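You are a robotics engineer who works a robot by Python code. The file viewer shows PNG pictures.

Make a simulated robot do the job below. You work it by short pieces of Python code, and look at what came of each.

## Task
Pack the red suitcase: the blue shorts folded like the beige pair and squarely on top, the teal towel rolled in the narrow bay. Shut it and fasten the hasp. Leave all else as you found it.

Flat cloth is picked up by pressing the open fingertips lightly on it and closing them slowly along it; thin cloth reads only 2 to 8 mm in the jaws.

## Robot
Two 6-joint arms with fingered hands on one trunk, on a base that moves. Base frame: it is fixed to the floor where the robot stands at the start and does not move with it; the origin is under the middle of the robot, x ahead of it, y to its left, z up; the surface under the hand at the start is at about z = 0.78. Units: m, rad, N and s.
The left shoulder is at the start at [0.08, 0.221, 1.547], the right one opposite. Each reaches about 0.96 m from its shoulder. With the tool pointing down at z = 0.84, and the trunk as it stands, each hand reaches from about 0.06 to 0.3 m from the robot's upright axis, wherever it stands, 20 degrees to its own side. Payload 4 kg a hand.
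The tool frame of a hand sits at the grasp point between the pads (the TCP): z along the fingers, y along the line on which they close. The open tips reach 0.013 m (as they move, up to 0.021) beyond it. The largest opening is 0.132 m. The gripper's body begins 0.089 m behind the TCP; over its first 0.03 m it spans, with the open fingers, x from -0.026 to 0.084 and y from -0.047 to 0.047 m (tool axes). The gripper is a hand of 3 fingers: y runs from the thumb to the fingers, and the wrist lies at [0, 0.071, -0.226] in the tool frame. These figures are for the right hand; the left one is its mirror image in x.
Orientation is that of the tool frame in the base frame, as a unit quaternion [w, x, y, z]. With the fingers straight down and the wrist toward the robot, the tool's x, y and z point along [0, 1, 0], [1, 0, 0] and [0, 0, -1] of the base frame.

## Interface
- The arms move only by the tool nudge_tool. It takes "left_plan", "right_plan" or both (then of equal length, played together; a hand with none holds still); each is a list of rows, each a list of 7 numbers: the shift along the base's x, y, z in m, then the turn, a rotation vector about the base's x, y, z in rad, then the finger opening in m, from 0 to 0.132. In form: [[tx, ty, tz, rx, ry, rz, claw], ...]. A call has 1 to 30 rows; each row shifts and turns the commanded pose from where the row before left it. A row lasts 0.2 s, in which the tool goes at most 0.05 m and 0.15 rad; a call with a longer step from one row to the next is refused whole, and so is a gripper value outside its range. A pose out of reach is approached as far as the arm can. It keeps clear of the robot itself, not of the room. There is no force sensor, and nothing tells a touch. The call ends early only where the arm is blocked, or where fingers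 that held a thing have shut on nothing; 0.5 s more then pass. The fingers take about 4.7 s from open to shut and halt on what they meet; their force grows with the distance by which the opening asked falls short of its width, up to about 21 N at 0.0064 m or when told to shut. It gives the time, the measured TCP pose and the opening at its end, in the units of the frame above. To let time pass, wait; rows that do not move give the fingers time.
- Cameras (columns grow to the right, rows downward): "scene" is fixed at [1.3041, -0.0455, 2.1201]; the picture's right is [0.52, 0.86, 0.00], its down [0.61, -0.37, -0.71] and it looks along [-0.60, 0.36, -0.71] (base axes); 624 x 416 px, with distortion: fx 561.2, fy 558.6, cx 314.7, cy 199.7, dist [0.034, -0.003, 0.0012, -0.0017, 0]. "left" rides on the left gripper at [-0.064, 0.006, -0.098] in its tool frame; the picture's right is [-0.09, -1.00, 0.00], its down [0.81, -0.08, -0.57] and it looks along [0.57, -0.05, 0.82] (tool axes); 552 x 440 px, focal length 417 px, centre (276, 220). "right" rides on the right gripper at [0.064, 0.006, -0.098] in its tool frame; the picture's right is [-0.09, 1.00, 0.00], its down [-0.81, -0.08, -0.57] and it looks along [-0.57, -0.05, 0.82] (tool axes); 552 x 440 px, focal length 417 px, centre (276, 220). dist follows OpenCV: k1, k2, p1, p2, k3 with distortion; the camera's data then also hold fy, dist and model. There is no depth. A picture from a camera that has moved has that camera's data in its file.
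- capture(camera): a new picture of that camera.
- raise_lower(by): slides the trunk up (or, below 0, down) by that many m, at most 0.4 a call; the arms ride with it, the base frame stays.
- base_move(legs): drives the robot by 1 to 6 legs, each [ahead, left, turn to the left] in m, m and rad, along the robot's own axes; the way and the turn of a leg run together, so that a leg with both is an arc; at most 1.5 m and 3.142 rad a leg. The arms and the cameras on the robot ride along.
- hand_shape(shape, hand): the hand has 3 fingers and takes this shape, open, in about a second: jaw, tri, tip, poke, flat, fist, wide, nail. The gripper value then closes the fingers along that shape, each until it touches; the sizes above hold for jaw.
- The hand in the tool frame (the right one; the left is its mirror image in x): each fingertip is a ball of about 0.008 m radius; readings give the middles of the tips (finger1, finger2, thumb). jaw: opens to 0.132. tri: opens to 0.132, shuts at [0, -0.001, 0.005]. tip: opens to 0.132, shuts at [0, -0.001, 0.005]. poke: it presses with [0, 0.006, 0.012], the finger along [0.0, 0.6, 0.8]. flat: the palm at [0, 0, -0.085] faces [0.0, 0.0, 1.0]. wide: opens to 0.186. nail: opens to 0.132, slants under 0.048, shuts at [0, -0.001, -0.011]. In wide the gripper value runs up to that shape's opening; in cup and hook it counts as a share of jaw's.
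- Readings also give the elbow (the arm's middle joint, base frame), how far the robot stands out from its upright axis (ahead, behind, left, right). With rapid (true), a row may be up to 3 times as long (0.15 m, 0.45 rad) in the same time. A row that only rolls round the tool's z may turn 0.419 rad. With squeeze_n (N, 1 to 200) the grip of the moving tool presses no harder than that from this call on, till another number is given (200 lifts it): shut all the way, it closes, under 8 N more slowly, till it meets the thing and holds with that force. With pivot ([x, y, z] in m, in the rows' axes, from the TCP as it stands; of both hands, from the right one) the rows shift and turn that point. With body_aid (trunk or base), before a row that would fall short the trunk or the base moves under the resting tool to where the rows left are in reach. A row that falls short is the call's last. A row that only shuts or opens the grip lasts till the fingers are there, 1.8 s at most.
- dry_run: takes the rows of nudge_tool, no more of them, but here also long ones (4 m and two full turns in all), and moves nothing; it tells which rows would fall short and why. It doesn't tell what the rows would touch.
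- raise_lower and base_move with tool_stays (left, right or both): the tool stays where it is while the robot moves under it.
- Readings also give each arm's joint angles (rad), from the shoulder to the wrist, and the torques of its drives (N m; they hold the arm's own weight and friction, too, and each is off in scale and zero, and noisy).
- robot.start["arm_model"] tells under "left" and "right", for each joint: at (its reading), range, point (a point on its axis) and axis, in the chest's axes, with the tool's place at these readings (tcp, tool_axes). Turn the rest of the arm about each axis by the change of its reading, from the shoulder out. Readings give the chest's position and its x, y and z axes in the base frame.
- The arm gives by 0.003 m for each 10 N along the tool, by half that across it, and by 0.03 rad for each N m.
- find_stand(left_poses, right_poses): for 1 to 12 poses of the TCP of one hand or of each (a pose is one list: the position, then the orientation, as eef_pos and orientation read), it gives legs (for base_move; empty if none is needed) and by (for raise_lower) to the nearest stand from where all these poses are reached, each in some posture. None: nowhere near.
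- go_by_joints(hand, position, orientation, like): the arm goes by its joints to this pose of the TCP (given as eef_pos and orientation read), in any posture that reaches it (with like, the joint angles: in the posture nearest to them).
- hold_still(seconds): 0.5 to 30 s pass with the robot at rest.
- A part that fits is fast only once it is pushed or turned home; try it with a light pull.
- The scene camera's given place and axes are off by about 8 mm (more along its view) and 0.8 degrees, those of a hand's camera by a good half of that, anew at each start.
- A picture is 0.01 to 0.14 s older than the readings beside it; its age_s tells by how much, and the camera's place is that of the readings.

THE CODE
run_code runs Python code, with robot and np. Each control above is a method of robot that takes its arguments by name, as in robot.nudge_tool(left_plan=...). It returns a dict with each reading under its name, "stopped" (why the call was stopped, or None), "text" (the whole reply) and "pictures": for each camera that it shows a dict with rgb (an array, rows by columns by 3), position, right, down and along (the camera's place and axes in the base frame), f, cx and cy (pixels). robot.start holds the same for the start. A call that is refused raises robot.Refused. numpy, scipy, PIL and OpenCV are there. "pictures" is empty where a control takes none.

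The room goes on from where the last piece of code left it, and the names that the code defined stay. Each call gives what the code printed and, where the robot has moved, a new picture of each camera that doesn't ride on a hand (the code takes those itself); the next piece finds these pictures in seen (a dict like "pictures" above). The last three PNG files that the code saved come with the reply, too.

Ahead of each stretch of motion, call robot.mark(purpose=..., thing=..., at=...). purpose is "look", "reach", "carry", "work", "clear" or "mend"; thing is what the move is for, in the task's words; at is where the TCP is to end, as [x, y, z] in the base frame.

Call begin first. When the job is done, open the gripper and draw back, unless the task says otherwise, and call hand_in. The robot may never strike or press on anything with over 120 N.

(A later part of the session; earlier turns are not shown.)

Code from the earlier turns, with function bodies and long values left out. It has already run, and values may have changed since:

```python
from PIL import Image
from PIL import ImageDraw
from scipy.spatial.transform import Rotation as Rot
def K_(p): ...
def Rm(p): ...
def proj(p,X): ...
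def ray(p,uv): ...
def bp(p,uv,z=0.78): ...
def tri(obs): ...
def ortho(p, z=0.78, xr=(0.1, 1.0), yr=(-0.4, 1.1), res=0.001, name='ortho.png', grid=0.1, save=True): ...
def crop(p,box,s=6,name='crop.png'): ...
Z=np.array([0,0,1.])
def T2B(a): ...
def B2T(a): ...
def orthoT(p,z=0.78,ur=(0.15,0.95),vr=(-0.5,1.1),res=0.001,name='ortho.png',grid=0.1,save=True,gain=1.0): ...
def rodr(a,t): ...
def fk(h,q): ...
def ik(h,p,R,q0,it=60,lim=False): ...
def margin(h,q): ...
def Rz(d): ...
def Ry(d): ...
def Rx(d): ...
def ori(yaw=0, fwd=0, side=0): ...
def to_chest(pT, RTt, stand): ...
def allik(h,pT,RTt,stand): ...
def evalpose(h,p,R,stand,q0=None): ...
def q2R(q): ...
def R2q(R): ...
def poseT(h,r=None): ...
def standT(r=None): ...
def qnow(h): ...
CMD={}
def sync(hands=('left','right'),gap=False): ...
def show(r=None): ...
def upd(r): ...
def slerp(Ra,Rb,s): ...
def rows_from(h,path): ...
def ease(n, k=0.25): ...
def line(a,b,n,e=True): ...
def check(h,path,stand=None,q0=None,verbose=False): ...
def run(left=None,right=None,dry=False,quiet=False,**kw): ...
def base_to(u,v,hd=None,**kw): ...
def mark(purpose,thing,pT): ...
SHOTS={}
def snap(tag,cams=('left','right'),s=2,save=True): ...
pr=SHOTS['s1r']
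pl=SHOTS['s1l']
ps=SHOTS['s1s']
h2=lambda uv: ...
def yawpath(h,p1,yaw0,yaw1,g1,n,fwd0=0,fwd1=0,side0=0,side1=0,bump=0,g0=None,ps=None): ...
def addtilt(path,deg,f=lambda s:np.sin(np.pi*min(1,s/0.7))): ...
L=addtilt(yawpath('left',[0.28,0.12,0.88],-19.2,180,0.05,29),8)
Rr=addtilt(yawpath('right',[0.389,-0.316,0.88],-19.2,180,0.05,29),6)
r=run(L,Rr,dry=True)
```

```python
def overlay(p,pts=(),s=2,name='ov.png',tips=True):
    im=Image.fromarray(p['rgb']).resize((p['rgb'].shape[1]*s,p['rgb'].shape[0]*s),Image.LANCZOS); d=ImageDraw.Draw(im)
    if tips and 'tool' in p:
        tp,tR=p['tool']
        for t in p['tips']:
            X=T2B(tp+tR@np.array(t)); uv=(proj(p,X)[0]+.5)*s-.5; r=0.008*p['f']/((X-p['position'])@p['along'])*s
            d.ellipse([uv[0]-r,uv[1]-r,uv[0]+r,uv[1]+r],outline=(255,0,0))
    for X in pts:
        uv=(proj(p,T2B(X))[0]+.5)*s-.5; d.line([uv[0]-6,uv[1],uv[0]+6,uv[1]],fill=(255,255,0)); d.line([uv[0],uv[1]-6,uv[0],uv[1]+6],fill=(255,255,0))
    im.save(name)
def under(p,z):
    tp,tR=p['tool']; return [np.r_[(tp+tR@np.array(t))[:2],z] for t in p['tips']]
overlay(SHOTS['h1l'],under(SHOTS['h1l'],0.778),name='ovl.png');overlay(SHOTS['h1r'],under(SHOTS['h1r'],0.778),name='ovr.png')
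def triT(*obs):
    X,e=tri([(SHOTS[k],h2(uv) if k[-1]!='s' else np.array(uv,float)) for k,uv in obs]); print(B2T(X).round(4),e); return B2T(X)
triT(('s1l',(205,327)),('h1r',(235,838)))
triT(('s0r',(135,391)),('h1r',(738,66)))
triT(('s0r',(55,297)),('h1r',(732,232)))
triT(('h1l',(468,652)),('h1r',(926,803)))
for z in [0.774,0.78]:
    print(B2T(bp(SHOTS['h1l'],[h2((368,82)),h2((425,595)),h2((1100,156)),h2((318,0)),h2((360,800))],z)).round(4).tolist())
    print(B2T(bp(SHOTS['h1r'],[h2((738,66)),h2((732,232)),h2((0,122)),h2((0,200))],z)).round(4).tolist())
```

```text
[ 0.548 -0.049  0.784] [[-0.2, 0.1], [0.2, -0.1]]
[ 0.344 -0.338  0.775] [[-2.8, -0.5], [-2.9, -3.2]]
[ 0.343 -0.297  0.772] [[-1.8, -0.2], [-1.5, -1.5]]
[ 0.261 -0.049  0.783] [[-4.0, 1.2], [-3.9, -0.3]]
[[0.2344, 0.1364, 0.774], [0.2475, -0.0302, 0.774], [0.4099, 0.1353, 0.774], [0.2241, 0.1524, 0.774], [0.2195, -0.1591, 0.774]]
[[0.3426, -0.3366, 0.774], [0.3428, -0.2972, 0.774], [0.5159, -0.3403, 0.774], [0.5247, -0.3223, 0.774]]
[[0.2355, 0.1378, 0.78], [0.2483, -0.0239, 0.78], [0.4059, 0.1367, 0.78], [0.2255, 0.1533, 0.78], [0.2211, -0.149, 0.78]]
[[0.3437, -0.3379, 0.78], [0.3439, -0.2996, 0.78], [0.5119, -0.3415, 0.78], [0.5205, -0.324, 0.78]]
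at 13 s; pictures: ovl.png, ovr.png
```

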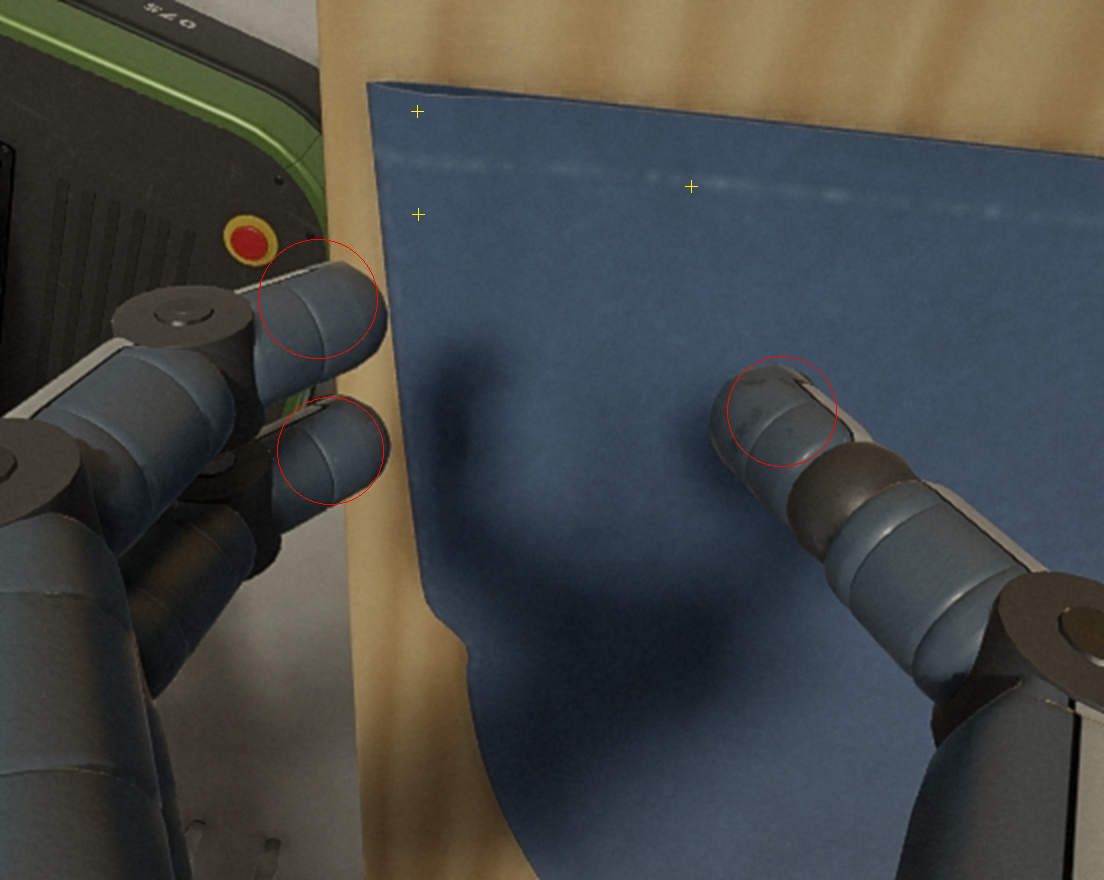

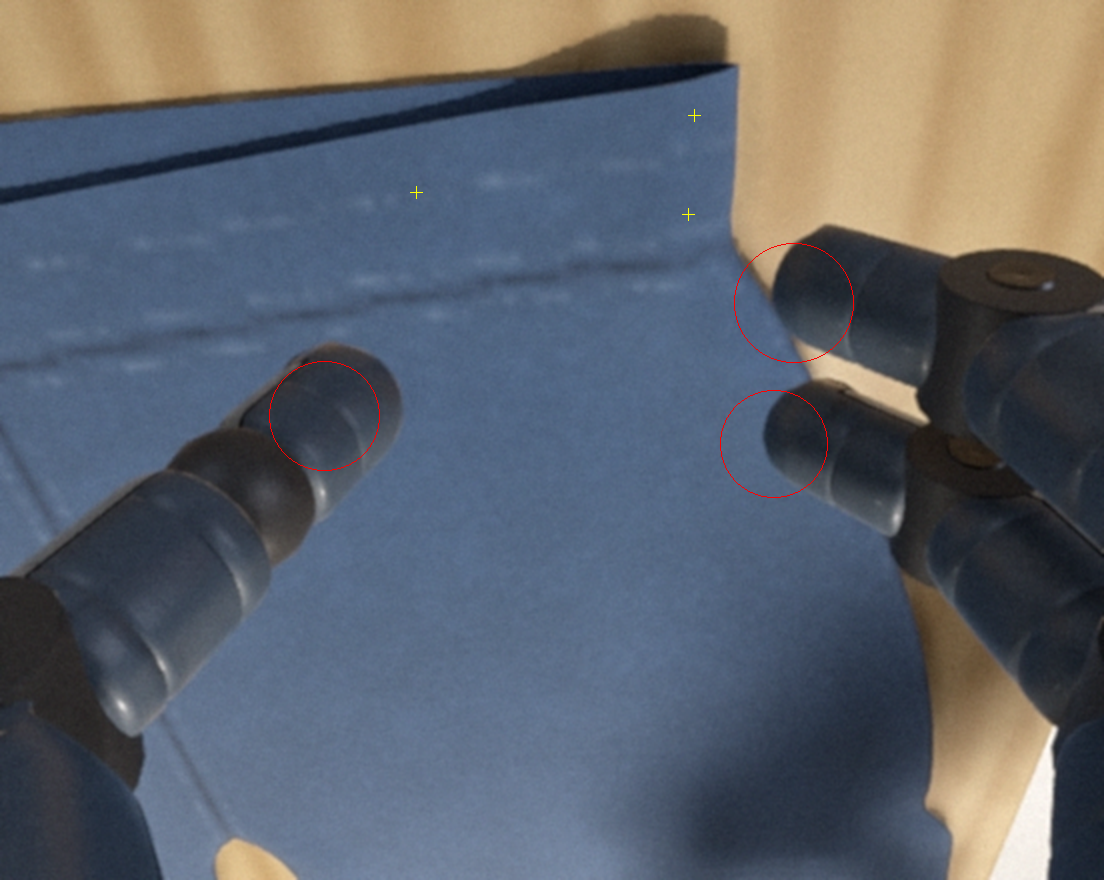

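```python
from scipy.optimize import least_squares
CAL={'l':np.zeros(6),'r':np.zeros(6),'s':np.zeros(6)}
def corr(p,d):
    q=dict(p); M=Rm(p); u_,s_,v_=np.linalg.svd(M); M=u_@v_
    q['position']=p['position']+d[:3]@M; M2=Rot.from_rotvec(d[3:]).as_matrix()@M
    q['right'],q['down'],q['along']=M2; return q
def C(k): return corr(SHOTS[k],CAL[k[-1]])
h3=lambda uv:(np.array(uv,float)+.5)/3-.5
def px(k,uv): return h3(uv) if k[-1]=='s' else h2(uv)
TIPOBS=[('h1l',0,(329,318)),('h1l',1,(336,448)),('h1l',2,(766,421)),('h1r',0,(832,285)),('h1r',1,(818,433)),('h1r',2,(347,398)),
        ('s1l',2,(1015,445)),('s1l',0,(40,295)),('s1l',1,(76,431)),('s1r',2,(70,425)),('s1r',1,(1100,415))]
FEAT={'crotch':[('s1l',(205,327)),('h1r',(235,838)),('s0s',(672,1066))],
 'wc':[('s0r',(135,391)),('h1r',(738,66)),('s1s',(258,720+451))],
 'wb':[('s0r',(55,297)),('h1r',(732,232)),('s1s',(299,720+415))],
 'notch':[('h1l',(468,652)),('h1r',(926,803))],
 'fhi':[('s0l',(655,132)),('s1l',(343,752)),('s0s',(845,950))],
 'nhi':[('s0l',(955,62)),('s1l',(510,730)),('s0s',(790,909))],
 'nho':[('h1l',(368,82)),('s0s',(598,763))],
 'tw1':[('s0l',(238,612)),('s0s',(1062,955))]}
def calib():
    names=list(FEAT); X0=[tri([(C(k),px(k,uv)) for k,uv in FEAT[n]])[0] for n in names]
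    def res(x):
        cal={'l':x[0:6],'r':x[6:12],'s':x[12:18]}; r=[]
        for c,(sp,sr) in {'l':(0.004,0.007),'r':(0.004,0.007),'s':(0.008,0.012)}.items(): r+=list(cal[c][:3]/sp)+list(cal[c][3:]/sr)
        for k,i,uv in TIPOBS:
            p=SHOTS[k];tp,tR=p['tool']; r+=list((proj(corr(p,cal[k[-1]]),T2B(tp+tR@np.array(p['tips'][i])))[0]-px(k,uv))/4.0)
        for j,n in enumerate(names):
            for k,uv in FEAT[n]: r+=list((proj(corr(SHOTS[k],cal[k[-1]]),x[18+3*j:21+3*j])[0]-px(k,uv))/(0.7 if k[-1]=='s' else 2.0))
        return np.array(r)
    o=least_squares(res,np.r_[CAL['l'],CAL['r'],CAL['s'],np.ravel(X0)],x_scale=0.01)
    CAL['l'],CAL['r'],CAL['s']=o.x[0:6],o.x[6:12],o.x[12:18]
    print({k:np.round(v,4) for k,v in CAL.items()},'cost',o.cost,'maxres',np.abs(o.fun).max())
    for j,n in enumerate(names): print(n,B2T(o.x[18+3*j:21+3*j]).round(4))
np.set_printoptions(precision=4)
calib()
def at(k,uvs,z=0.78): return B2T(bp(C(k),[px(k,a) for a in uvs],z)).round(4)
print(at('h1l',[(368,82),(425,595),(1100,156),(318,0),(360,800)]))
print(at('h1r',[(738,66),(732,232),(0,122),(0,200)]))
print(at('s0s',[(1085,1128),(100,1142),(1052,402),(1516,634)]))
```

```text
{'l': array([ 0.0006, -0.0006, -0.0091, -0.0034, -0.0033,  0.0046]), 'r': array([-0.0045,  0.0021,  0.0034, -0.0028, -0.0009, -0.0003]), 's': array([ 0.0033, -0.0034, -0.0159,  0.0016,  0.003 , -0.0046])} cost 13.238746156795385 maxres 2.2785449266221076
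crotch [ 0.5497 -0.0513  0.7843]
wc [ 0.3496 -0.3365  0.7837]
wb [ 0.3485 -0.2972  0.7809]
notch [ 0.2643 -0.049   0.7831]
fhi [0.586  0.1378 0.7802]
nhi [0.5173 0.1385 0.7808]
nho [0.2346 0.1424 0.7794]
tw1 [0.7482 0.2577 0.7869]
[[ 0.2345  0.1424  0.78  ]
 [ 0.2488 -0.0243  0.78  ]
 [ 0.4108  0.1423  0.78  ]
 [ 0.2241  0.1584  0.78  ]
 [ 0.2215 -0.1528  0.78  ]]
[[ 0.3486 -0.3355  0.78  ]
 [ 0.3488 -0.2976  0.78  ]
 [ 0.5153 -0.3391  0.78  ]
 [ 0.5238 -0.3218  0.78  ]]
[[ 0.865   0.135   0.78  ]
 [ 0.2223 -0.4048  0.78  ]
 [ 0.2384  0.9169  0.78  ]
 [ 0.8836  0.9126  0.78  ]]
at 13 s; pictures: none, as the robot has not moved
```

```python
UC=0.550
def arc_pt(u0,u1,hgt,th,z0=0.795,z1=0.80):
    c=(u0+u1)/2;a=(u1-u0)/2; return c-a*np.cos(th), z0+(z1-z0)*th/np.pi+hgt*np.sin(th)
def foldplan(h,u0,u1,v,hgt,adv,n1=12,n2=14,tiltmid=18,tiltend=6):
    a=(u1-u0)/2; thA=np.arccos(adv/2/a); A=[];B=[]
    for s in ease(n1):
        u,z=arc_pt(u0,u1,hgt,thA*s); A.append((np.array([u,v,z]),ori(180,tiltmid*s),0))
    zA=A[-1][0][2]
    for s in ease(n2):
        th=np.pi-thA+thA*s; u,z=arc_pt(u0,u1,hgt,th); B.append((np.array([u,v,z]),ori(180,tiltmid+(tiltend-tiltmid)*s),0))
    return A,B
for zc in [1.22,1.26]:
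    s1=list(standT()); s1[3]=zc; s2=list(s1); s2[0]+=0.09
    for h,u0,u1,v,hg in [('left',0.288,0.812,0.12,0.21),('right',0.40,0.70,-0.314,0.12)]:
        A,B=foldplan(h,u0,u1,v,hg,0.09)
        B=B+line(B[-1],(B[-1][0]+[0.07,0,0],ori(180,22),0),5)
        qs=check(h,[(np.array([u0-0.02,v,0.795]),ori(180),0)]+A,s1); print('  elbow',fk(h,qs[0])[2][2]); check(h,B,s2,qs[-1])
```

```text
left worst margin (rad,row,joint) (np.float64(0.03), 12, 5) max joint step 0.69 end q [ 0.7   0.52  2.14  0.31 -1.68  2.97]
  elbow [ 0.0549  0.191  -0.3748]
left worst margin (rad,row,joint) (np.float64(0.03), 0, 5) max joint step 0.12 end q [ 0.56  0.99  0.51  0.44 -0.47  2.64]
right worst margin (rad,row,joint) (np.float64(0.07), 12, 5) max joint step 0.69 end q [-0.58  0.61  1.59 -0.22 -1.22 -2.93]
  elbow [ 0.2173 -0.1237 -0.3346]
right row 15 unreachable 0.0041
right row 16 unreachable 0.012
right row 17 unreachable 0.0225
right row 18 unreachable 0.0299
right worst margin (rad,row,joint) (np.float64(-0.07), 18, 2) max joint step 0.37 end q [-0.52  1.27 -0.04 -0.49 -0.19 -2.57]
left worst margin (rad,row,joint) (np.float64(0.06), 12, 5) max joint step 0.57 end q [ 0.7   0.43  2.13  0.31 -1.58  2.94]
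  elbow [ 0.0419  0.1731 -0.3721]
left row 17 unreachable 0.0036
left row 18 unreachable 0.0142
left worst margin (rad,row,joint) (np.float64(-0.04), 18, 2) max joint step 0.37 end q [ 0.56  1.18 -0.    0.88 -0.19  2.17]
right worst margin (rad,row,joint) (np.float64(0.09), 12, 5) max joint step 0.6 end q [-0.58  0.56  1.55 -0.23 -1.13 -2.91]
  elbow [ 0.2068 -0.131  -0.3409]
right row 11 unreachable 0.0032
right row 12 unreachable 0.0138
right row 13 unreachable 0.0166
right row 14 unreachable 0.0198
right row 15 unreachable 0.0271
right row 16 unreachable 0.0371
right row 17 unreachable 0.0506
right row 18 unreachable 0.0595
right worst margin (rad,row,joint) (np.float64(0.09), 2, 5) max joint step 0.27 end q [-0.52  1.09  0.23 -0.26 -0.27 -2.81]
at 13 s; pictures: none, as the robot has not moved
```

```python
mark('reach','blue shorts',[0.269,0.12,0.795])
r=upd(robot.raise_lower(by=-0.25,tool_stays='both')); show()
sync()
L=line(CMD['left'],(np.array([0.269,0.12,0.7965]),ori(180),0.04),6)
Rr=line(CMD['right'],(np.array([0.382,-0.314,0.7965]),ori(180),0.04),6)
check('left',L);check('right',Rr)
run(L,Rr); snap('g1')
```

```text
t 17.5 stopped None stand [ -0.159  -0.21  -19.217   1.298]
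left [0.2788 0.1196 0.8824] err [-0.0012 -0.0004  0.0024] rot [-0.005  0.004 -0.004] gap 0.0498 tips [[-0.012, 0.0327, 0.0053], [0.0127, 0.0323, 0.0045], [-0.0006, -0.0336, 0.0045]]
    q [0.93, -0.162, 0.0, 2.421, 0.374, -1.649, 2.693] tau [-0.62, 5.64, -0.38, 6.3, 0.13, 0.5, 0.1]
right [ 0.3865 -0.3162  0.8819] err [-0.0025 -0.0002  0.0019] rot [-0.  0.  0.] gap 0.0502 tips [[0.0114, 0.0335, 0.0048], [-0.0119, 0.0322, 0.0049], [-0.0002, -0.0336, 0.0041]]
    q [-0.602, 0.386, 0.0, 1.726, -0.173, -1.431, -2.911] tau [-1.18, 14.87, 1.61, 8.47, 0.15, 0.21, -0.13]
left worst margin (rad,row,joint) (np.float64(0.16), 0, 2) max joint step 0.06 end q [ 0.94 -0.29  2.26  0.38 -1.38  2.58]
right worst margin (rad,row,joint) (np.float64(0.09), 0, 5) max joint step 0.04 end q [-0.6   0.31  1.58 -0.18 -1.22 -2.87]
t 19.4 stopped None stand [ -0.159  -0.21  -19.223   1.298]
left [0.269  0.1201 0.7964] err [-0.      0.0001 -0.0001] rot [ 0.001 -0.002  0.006] gap 0.0399 tips [[-0.0125, 0.028, 0.0046], [0.0123, 0.0275, 0.0043], [-0.0008, -0.0293, 0.0038]]
    q [0.949, -0.3, 0.0, 2.258, 0.387, -1.368, 2.569] tau [-0.35, 2.57, 0.02, 6.52, -0.05, 0.53, -0.01]
right [ 0.3819 -0.3142  0.7968] err [-0.0001 -0.0002  0.0003] rot [-0.002 -0.001  0.   ] gap 0.0409 tips [[0.0122, 0.0281, 0.0046], [-0.0116, 0.0271, 0.005], [-0.0007, -0.0294, 0.0039]]
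    q [-0.609, 0.305, 0.0, 1.585, -0.188, -1.213, -2.864] tau [-1.7, 11.6, 1.62, 7.54, 0.33, 0.19, 0.04]
at 19 s; pictures: scene, g1_left.png, g1_right.png
```

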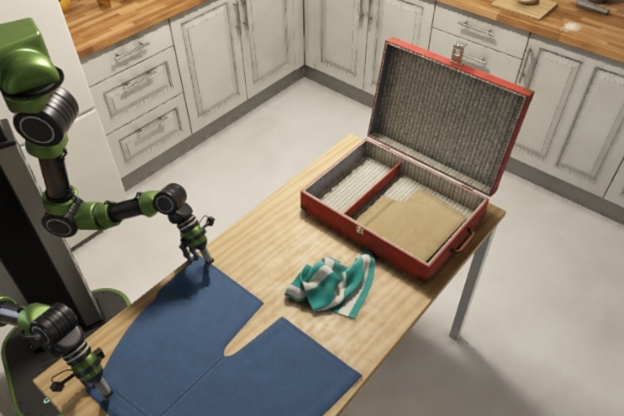

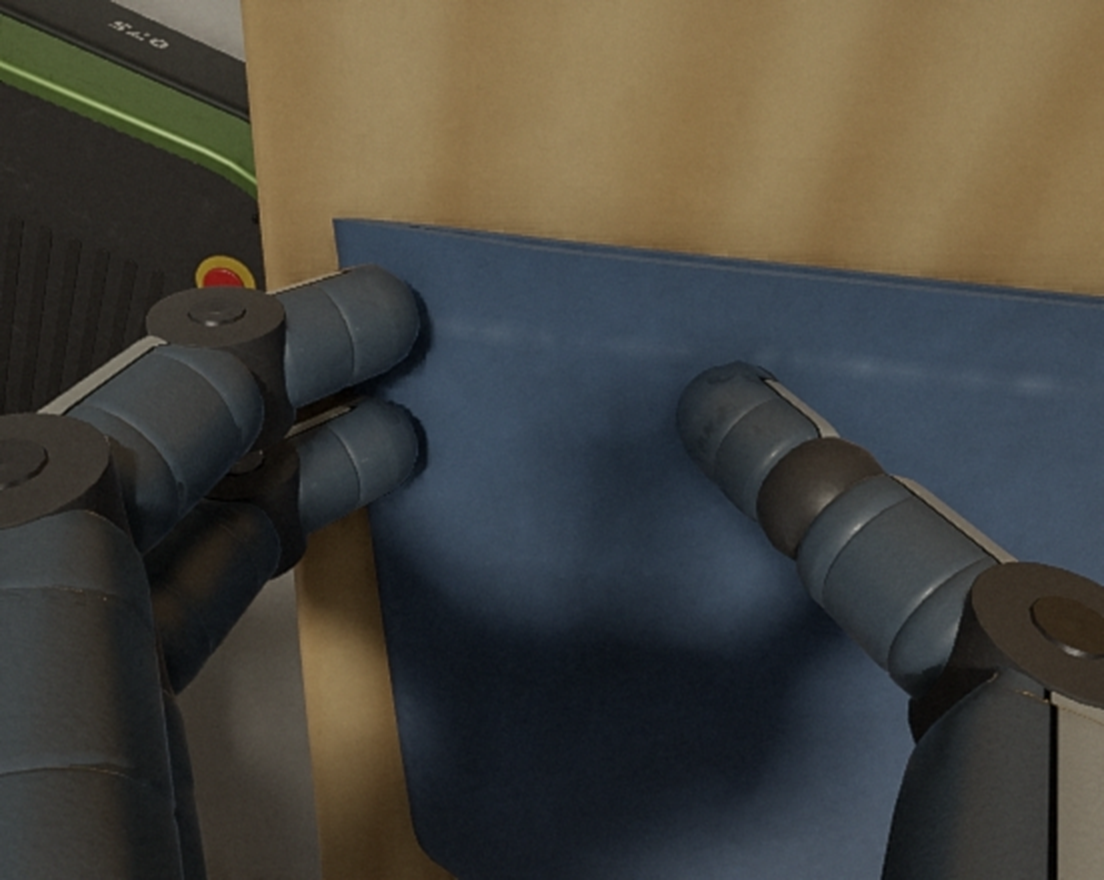

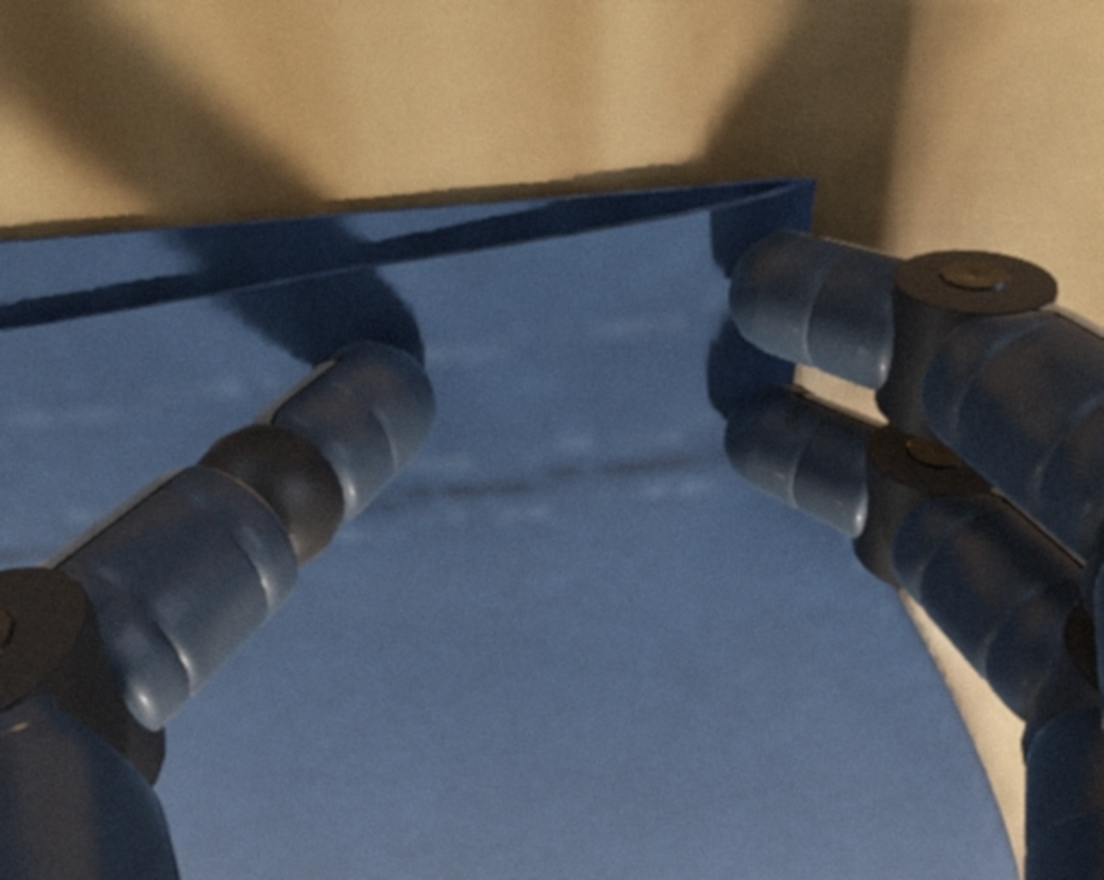

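```python
def rel(h,d,g=None,R=None):
    p,R_,g_=CMD[h]; return (p+np.array(d,float),R_ if R is None else R,g_ if g is None else g)
run([rel('left',[0,0,-0.0035])],[rel('right',[0,0,-0.0035])]); snap('g2',s=1)
```

```text
t 20.2 stopped None stand [ -0.161  -0.21  -19.217   1.298]
left [0.2687 0.1199 0.7955] err [-0.0003 -0.0001  0.0025] rot [ 0.002 -0.003  0.006] gap 0.0406 tips [[-0.0125, 0.028, 0.0046], [0.0123, 0.0275, 0.0043], [-0.0008, -0.0293, 0.0038]]
    q [0.946, -0.302, 0.0, 2.255, 0.384, -1.361, 2.571] tau [-0.99, 1.31, -0.09, 4.95, 0.02, 0.17, 0.07]
right [ 0.3824 -0.3142  0.7965] err [ 0.0004 -0.0002  0.0035] rot [-0.001 -0.008  0.   ] gap 0.0399 tips [[0.0122, 0.0281, 0.0046], [-0.0116, 0.0271, 0.005], [-0.0007, -0.0294, 0.0039]]
    q [-0.609, 0.305, 0.0, 1.581, -0.19, -1.204, -2.862] tau [-2.21, 7.49, 1.69, 5.22, 0.63, -0.5, 0.13]
at 20 s; pictures: scene, g2_left.png, g2_right.png
```

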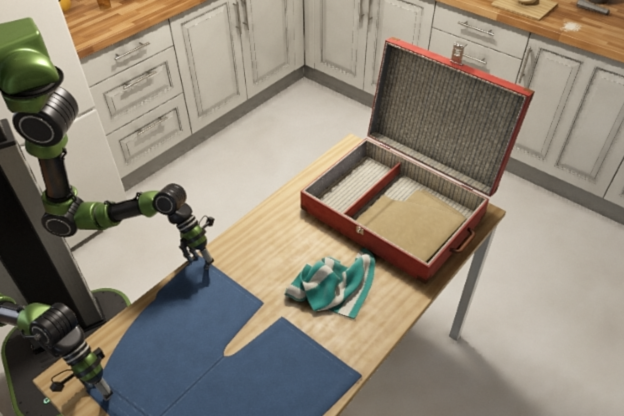

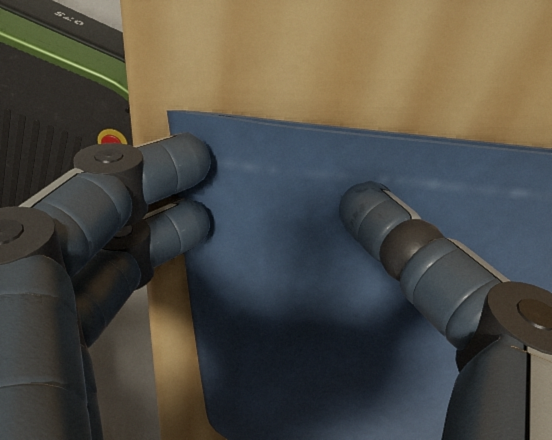

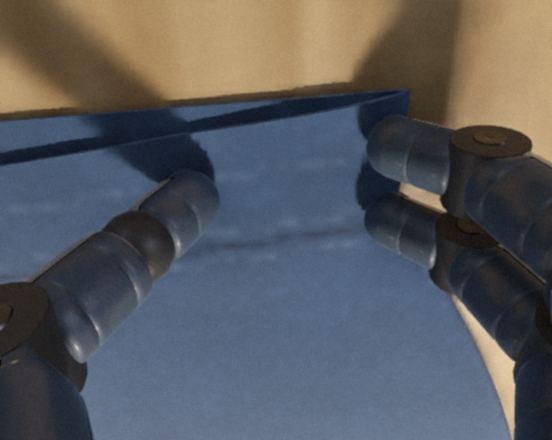

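```python
def pinch(h,dirv,zc,n=8,extra=2,frac=0.5,gend=0.0):
    p,R,g=CMD[h]; out=[]
    for i in range(n):
        gi=g*(1-(i+1)/n); q=p+np.array(dirv,float)*frac*(g-max(gi,0.004)); q[2]=zc; out.append((q,R,gi))
    return out+[out[-1]]*extra
run(pinch('left',[1,0,0],0.7938),pinch('right',[1,0,0],0.7948)); snap('g3')
```

```text
t 22.9 stopped None stand [ -0.16   -0.21  -19.217   1.298]
left [0.2865 0.1193 0.794 ] err [-0.0005 -0.0007  0.0002] rot [-0.002 -0.001  0.006] gap 0.0083 tips [[-0.0127, 0.0063, 0.0032], [0.0117, 0.0081, 0.0037], [0.0004, -0.0044, 0.0005]]
    q [0.909, -0.26, 0.0, 2.22, 0.363, -1.356, 2.606] tau [0.0, 4.21, -0.06, 6.15, 0.03, 0.75, -0.03]
right [ 0.3988 -0.3141  0.7956] err [-0.0012 -0.0001  0.0008] rot [-0.001  0.002  0.   ] gap 0.0122 tips [[0.012, 0.011, 0.0032], [-0.0123, 0.0123, 0.0034], [0.0002, -0.0074, 0.0003]]
    q [-0.599, 0.353, 0.0, 1.513, -0.18, -1.192, -2.871] tau [-0.48, 12.8, 1.64, 7.15, -0.01, 0.45, -0.11]
at 23 s; pictures: scene, g3_left.png, g3_right.png
```

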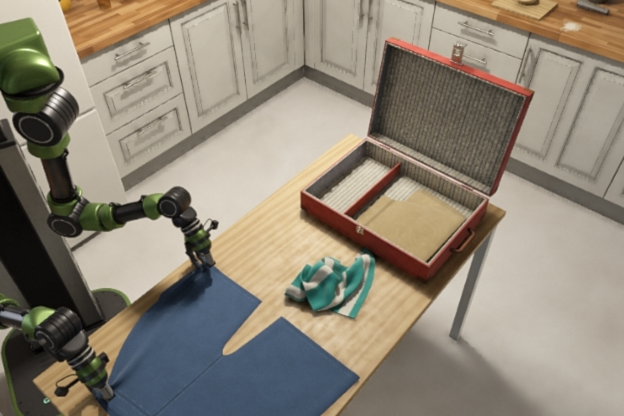

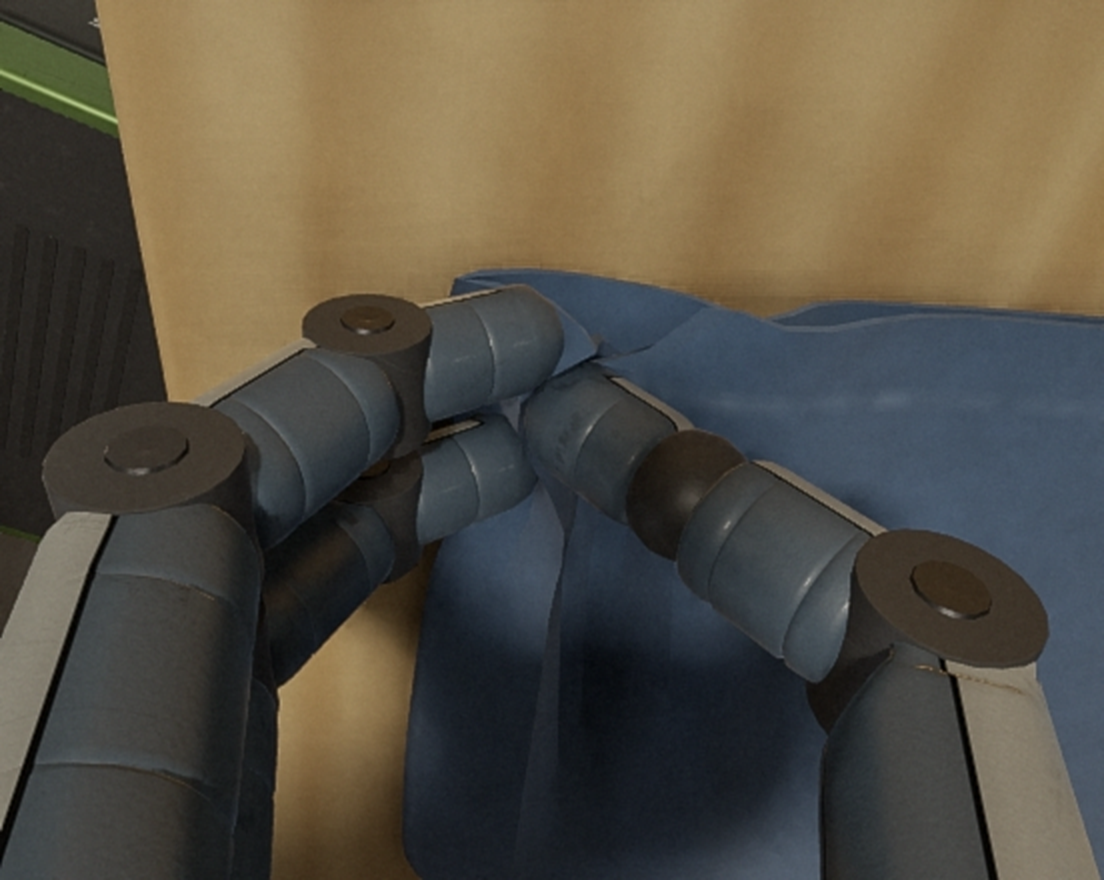

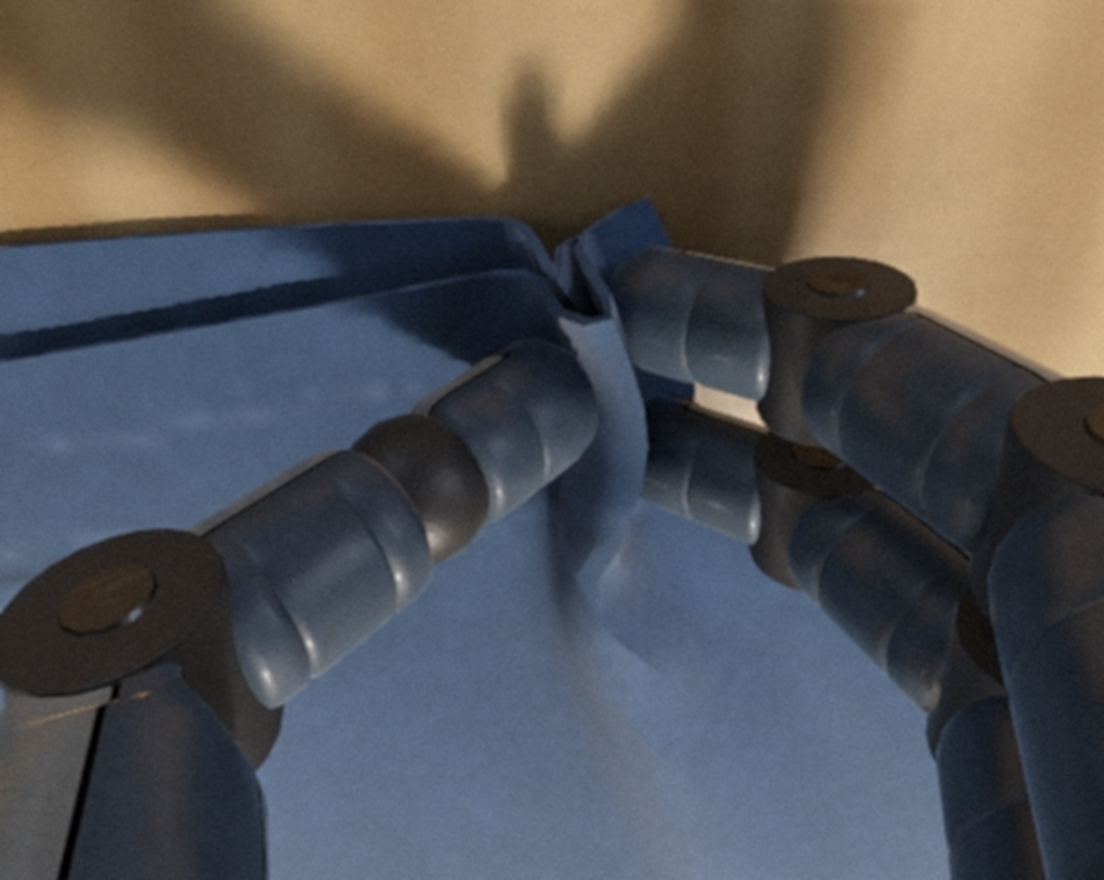

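```python
snap('g3',('scene',),save=False)
def OT(k,**kw): return orthoT(C(k),**kw)
def arcpath(h,u0,u1,v,hgt,th0,th1,n,yaw0,yaw1,f0,f1,z0=0.795,z1=0.80):
    out=[]
    for s in ease(n):
        u,z=arc_pt(u0,u1,hgt,np.radians(th0+(th1-th0)*s),z0,z1); out.append((np.array([u,v,z]),ori(yaw0+(yaw1-yaw0)*s,f0+(f1-f0)*s),0))
    return out
L=arcpath('left',0.287,0.805,0.12,0.215,0,85,14,180,162,0,8)
Rr=arcpath('right',0.40,0.695,-0.314,0.118,0,85,14,180,160,0,8)
check('left',L);check('right',Rr)
mark('work','blue shorts',[0.805,0.12,0.80])
run(L,Rr); snap('f1',('left','right','scene'))
```

```text
left worst margin (rad,row,joint) (np.float64(0.2), 8, 4) max joint step 0.09 end q [ 0.7   0.53  1.9   0.46 -1.7   2.68]
right worst margin (rad,row,joint) (np.float64(0.14), 0, 5) max joint step 0.07 end q [-0.59  0.75  1.16 -0.43 -1.2  -2.52]
t 26.2 stopped None stand [ -0.157  -0.209 -19.217   1.298]
left [0.5234 0.1197 1.0104] err [-0.     -0.0003 -0.0011] rot [ 0.005 -0.001  0.006] gap 0.0066 tips [[-0.0125, 0.0064, 0.0029], [0.0124, 0.0071, 0.0037], [0.0004, -0.0044, 0.0005]]
    q [0.703, 0.51, 0.0, 1.934, 0.456, -1.7, 2.686] tau [0.06, 17.82, 0.01, 5.34, 0.05, 0.85, -0.18]
right [ 0.5347 -0.3142  0.9132] err [ 0.0001 -0.0002 -0.0017] rot [-0.004  0.003  0.004] gap 0.0112 tips [[0.0123, 0.0109, 0.0041], [-0.0116, 0.0106, 0.0038], [0.0003, -0.0072, 0.0011]]
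    q [-0.592, 0.731, 0.0, 1.201, -0.431, -1.213, -2.524] tau [-1.12, 21.22, 1.71, 8.55, -0.27, 0.45, -0.08]
at 27 s; pictures: scene, f1_left.png, f1_right.png, f1_scene.png
```

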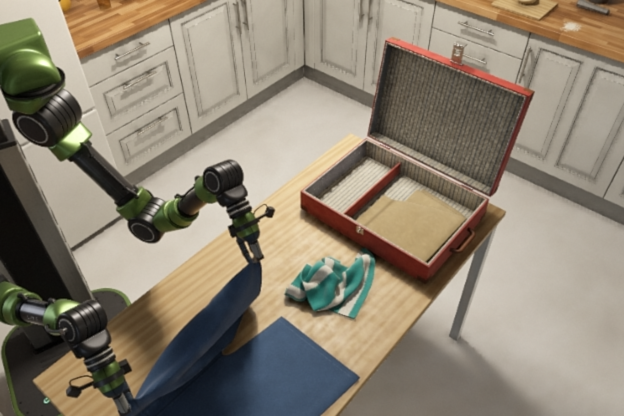

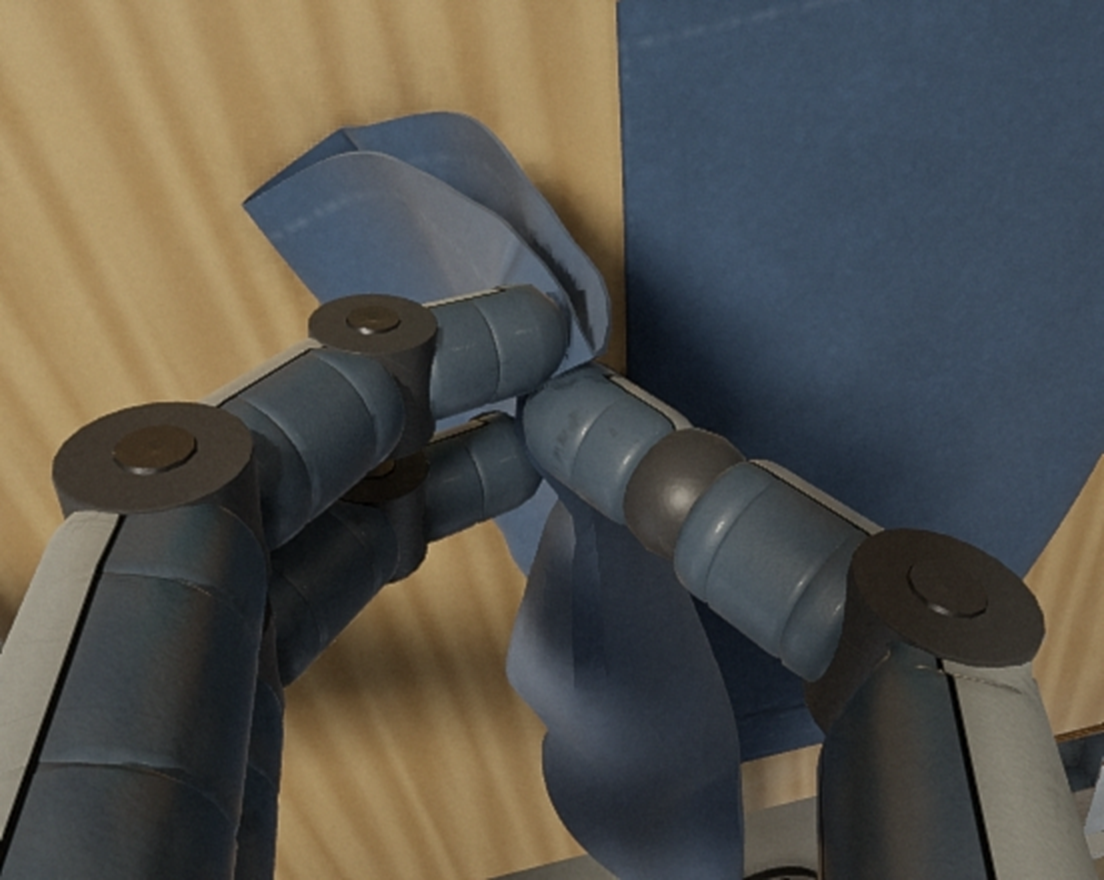

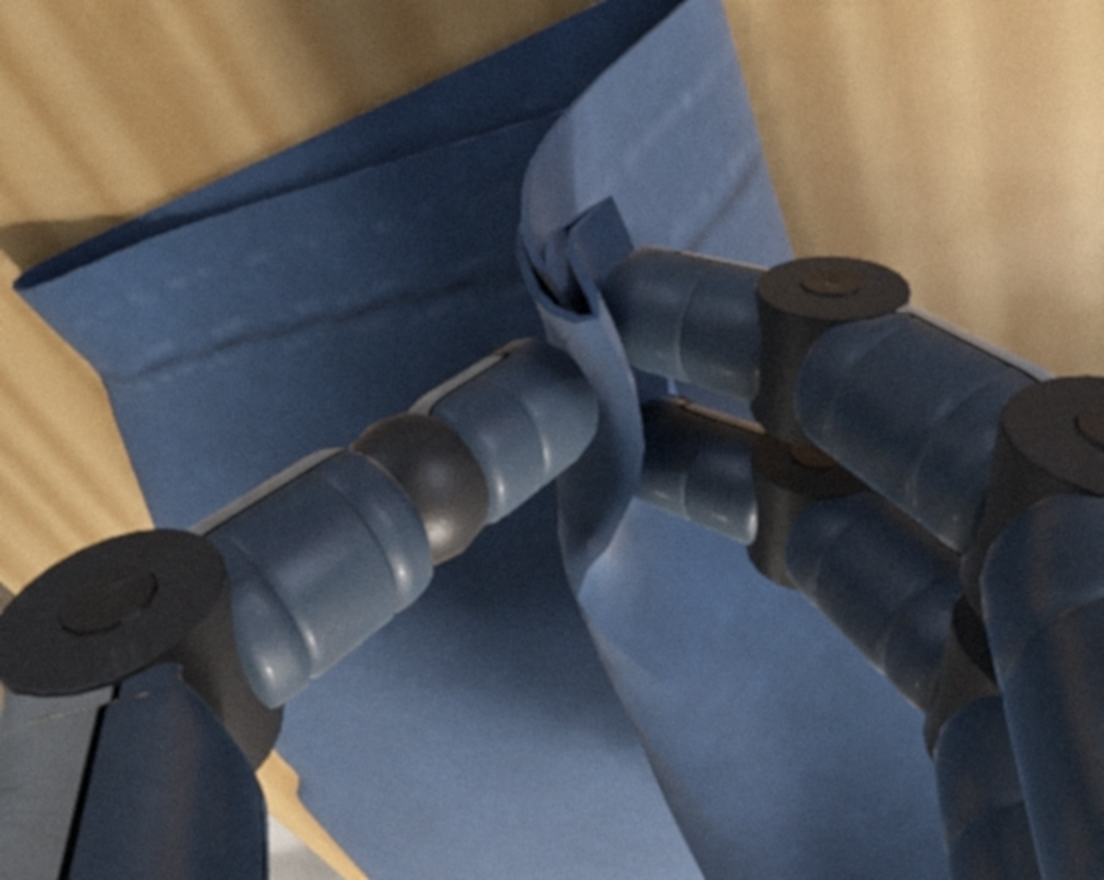

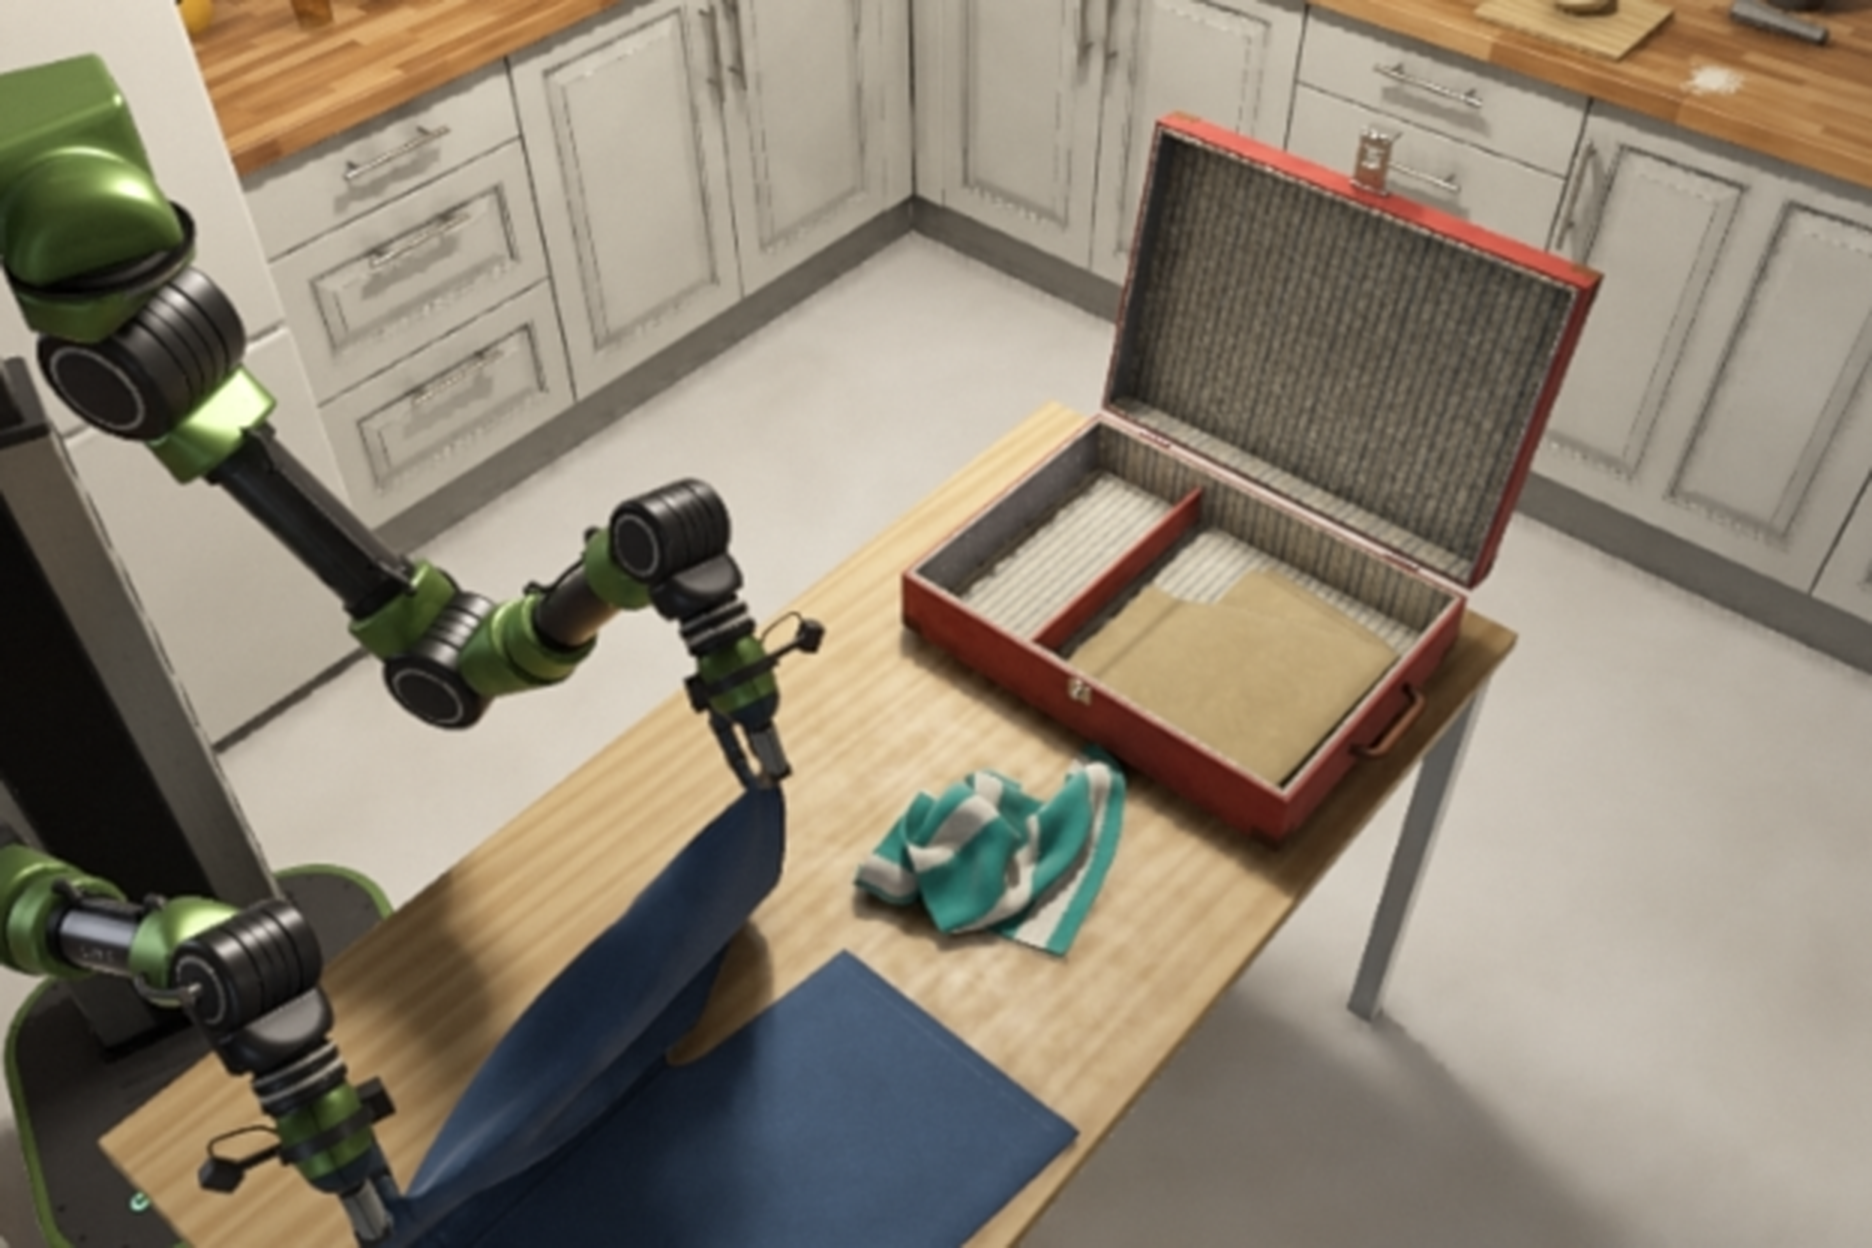

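```python
print('far hem out/in',at('f1s',[(1077,1133),(846,952)],0.782))
print('far waist corner, band',at('f1r',[(15,286),(104,378)],0.784), 'notch',at('f1r',[(298,778)],0.782),'waist edge',at('f1r',[(600,0),(300,140)],0.782))
print('left cam hem',at('f1l',[(618,0),(626,360)],0.782), 'far edge',at('f1l',[(1100,455),(1030,570)],0.782))
s2=(0.02,-0.05,-19.2,1.298)
for h,pts in [('left',[(0.65,0.99),(0.72,0.95),(0.78,0.88),(0.80,0.81)]),('right',[(0.60,0.905),(0.65,0.88),(0.685,0.84),(0.70,0.80)])]:
    for u,z in pts:
        print(h,u,z,end=': ')
        for f in [0,-10,-20,-30,-40]:
            q=evalpose(h,[u,0.12 if h=='left' else -0.314,z],ori(160,f),s2)
            print(f,None if q is None else round(margin(h,q).min(),2),end='  ')
        print()
```

```text
far hem out/in [[0.863  0.126  0.782 ]
 [0.5886 0.1346 0.782 ]]
far waist corner, band [[ 0.7415 -0.3414  0.784 ]
 [ 0.7393 -0.3021  0.784 ]] notch [[ 0.8342 -0.0579  0.782 ]] waist edge [[ 0.5331 -0.3404  0.782 ]
 [ 0.6235 -0.3423  0.782 ]]
left cam hem [[ 0.5864  0.1423  0.782 ]
 [ 0.5653 -0.0037  0.782 ]] far edge [[ 0.8116 -0.1364  0.782 ]
 [ 0.7807 -0.2134  0.782 ]]
left 0.65 0.99: 0 0.09  -10 0.06  -20 -0.05  -30 -0.13  -40 -0.19  
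left 0.72 0.95: 0 0.14  -10 0.11  -20 0.09  -30 0.07  -40 0.07  
left 0.78 0.88: 0 0.2  -10 0.17  -20 0.16  -30 0.16  -40 None  
left 0.8 0.81: 0 0.26  -10 0.23  -20 0.22  -30 None  -40 None  
right 0.6 0.905: 0 0.15  -10 0.12  -20 0.1  -30 0.09  -40 0.09  
right 0.65 0.88: 0 0.18  -10 0.16  -20 0.14  -30 -0.14  -40 None  
right 0.685 0.84: 0 0.22  -10 0.2  -20 0.22  -30 None  -40 None  
right 0.7 0.8: 0 0.26  -10 -0.23  -20 None  -30 None  -40 None
at 27 s; pictures: none, as the robot has not moved
```

```python
leg=base_to(0.025,-0.04); print(leg)
r=upd(robot.base_move(legs=[leg],tool_stays='both')); show(); 
if r['stopped']: print(r['text'])
sync()
def arc2(h,p1,hgt,u0,n,yaw0,yaw1,f0,f1,th0=85,th1=176):
    p0=CMD[h][0]; out=[]; ua,za=arc_pt(u0,p1[0],hgt,np.radians(th0),0.795,p1[2]); off=p0-np.array([ua,p1[1],za])
    for s in ease(n):
        u,z=arc_pt(u0,p1[0],hgt,np.radians(th0+(th1-th0)*s),0.795,p1[2]); sf=np.sin(min(1,s/0.8)*np.pi/2)**2
        out.append((np.array([u,p1[1],z])+off*(1-s),ori(yaw0+(yaw1-yaw0)*min(1,2*s),f0+(f1-f0)*sf),0))
    return out
L=arc2('left',[0.807,0.110,0.80],0.215,0.287,13,162,158,8,-22)
Rr=arc2('right',[0.690,-0.319,0.805],0.118,0.40,13,160,158,8,-18)
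check('left',L);check('right',Rr); r=run(L,Rr,dry=True)
```

```text
[0.12084106801924664, 0.22306756394061708, 0.0]
t 32.0 stopped None stand [ -0.009  -0.076 -19.309   1.298]
left [0.5258 0.1194 1.0109] err [ 0.0024 -0.0006 -0.0006] rot [ 0.003 -0.002  0.005] gap 0.0066 tips [[-0.0125, 0.0064, 0.0029], [0.0124, 0.0071, 0.0037], [0.0004, -0.0044, 0.0005]]
    q [0.454, 0.183, 0.0, 2.503, 0.291, -1.873, 2.904] tau [-0.5, 9.68, 0.44, 4.77, -0.07, 0.72, -0.16]
right [ 0.5364 -0.3148  0.9139] err [ 0.0018 -0.0008 -0.001 ] rot [0.002 0.005 0.001] gap 0.0112 tips [[0.0123, 0.0109, 0.0041], [-0.0116, 0.0106, 0.0038], [0.0003, -0.0072, 0.0011]]
    q [-0.38, 0.318, 0.0, 1.904, -0.253, -1.429, -2.801] tau [-0.35, 12.73, 1.71, 8.37, -0.02, 0.38, -0.15]
left row 10 unreachable 0.0101
left row 11 unreachable 0.0195
left row 12 unreachable 0.0236
left worst margin (rad,row,joint) (np.float64(0.1), 0, 5) max joint step 0.42 end q [ 0.38  1.15  0.17  0.28 -1.07  2.67]
right row 9 unreachable 0.0173
right row 10 unreachable 0.0267
right row 11 unreachable 0.0318
right row 12 unreachable 0.034
right worst margin (rad,row,joint) (np.float64(0.2), 0, 5) max joint step 0.42 end q [-0.36  1.09  0.3  -0.27 -1.07 -2.69]
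left rows 13 max step 0.0381 0.097
right rows 13 max step 0.0208 0.083
left hand would fall short: row 12, 13 (row 12: the arm is stretched; short by 0.019 m and 0.0 rad; the last pose is in reach with the trunk moved by -0.05 m; with body_aid the robot looks for a place from which the rows are in reach)
right hand would fall short: row 10, 11, 12 (row 10: the arm is stretched; short by 0.013 m and 0.0 rad; the last pose is in reach with the trunk moved by -0.1 m; with body_aid the robot looks for a place from which the rows are in reach)
left fingertips at the last pose, as now bent (base frame): [[0.718, 0.381, 0.813], [0.716, 0.357, 0.816], [0.729, 0.369, 0.814]]
right fingertips at the last pose, as now bent (base frame): [[0.744, -0.086, 0.814], [0.745, -0.062, 0.811], [0.762, -0.075, 0.81]]
at 32 s; pictures: scene
```

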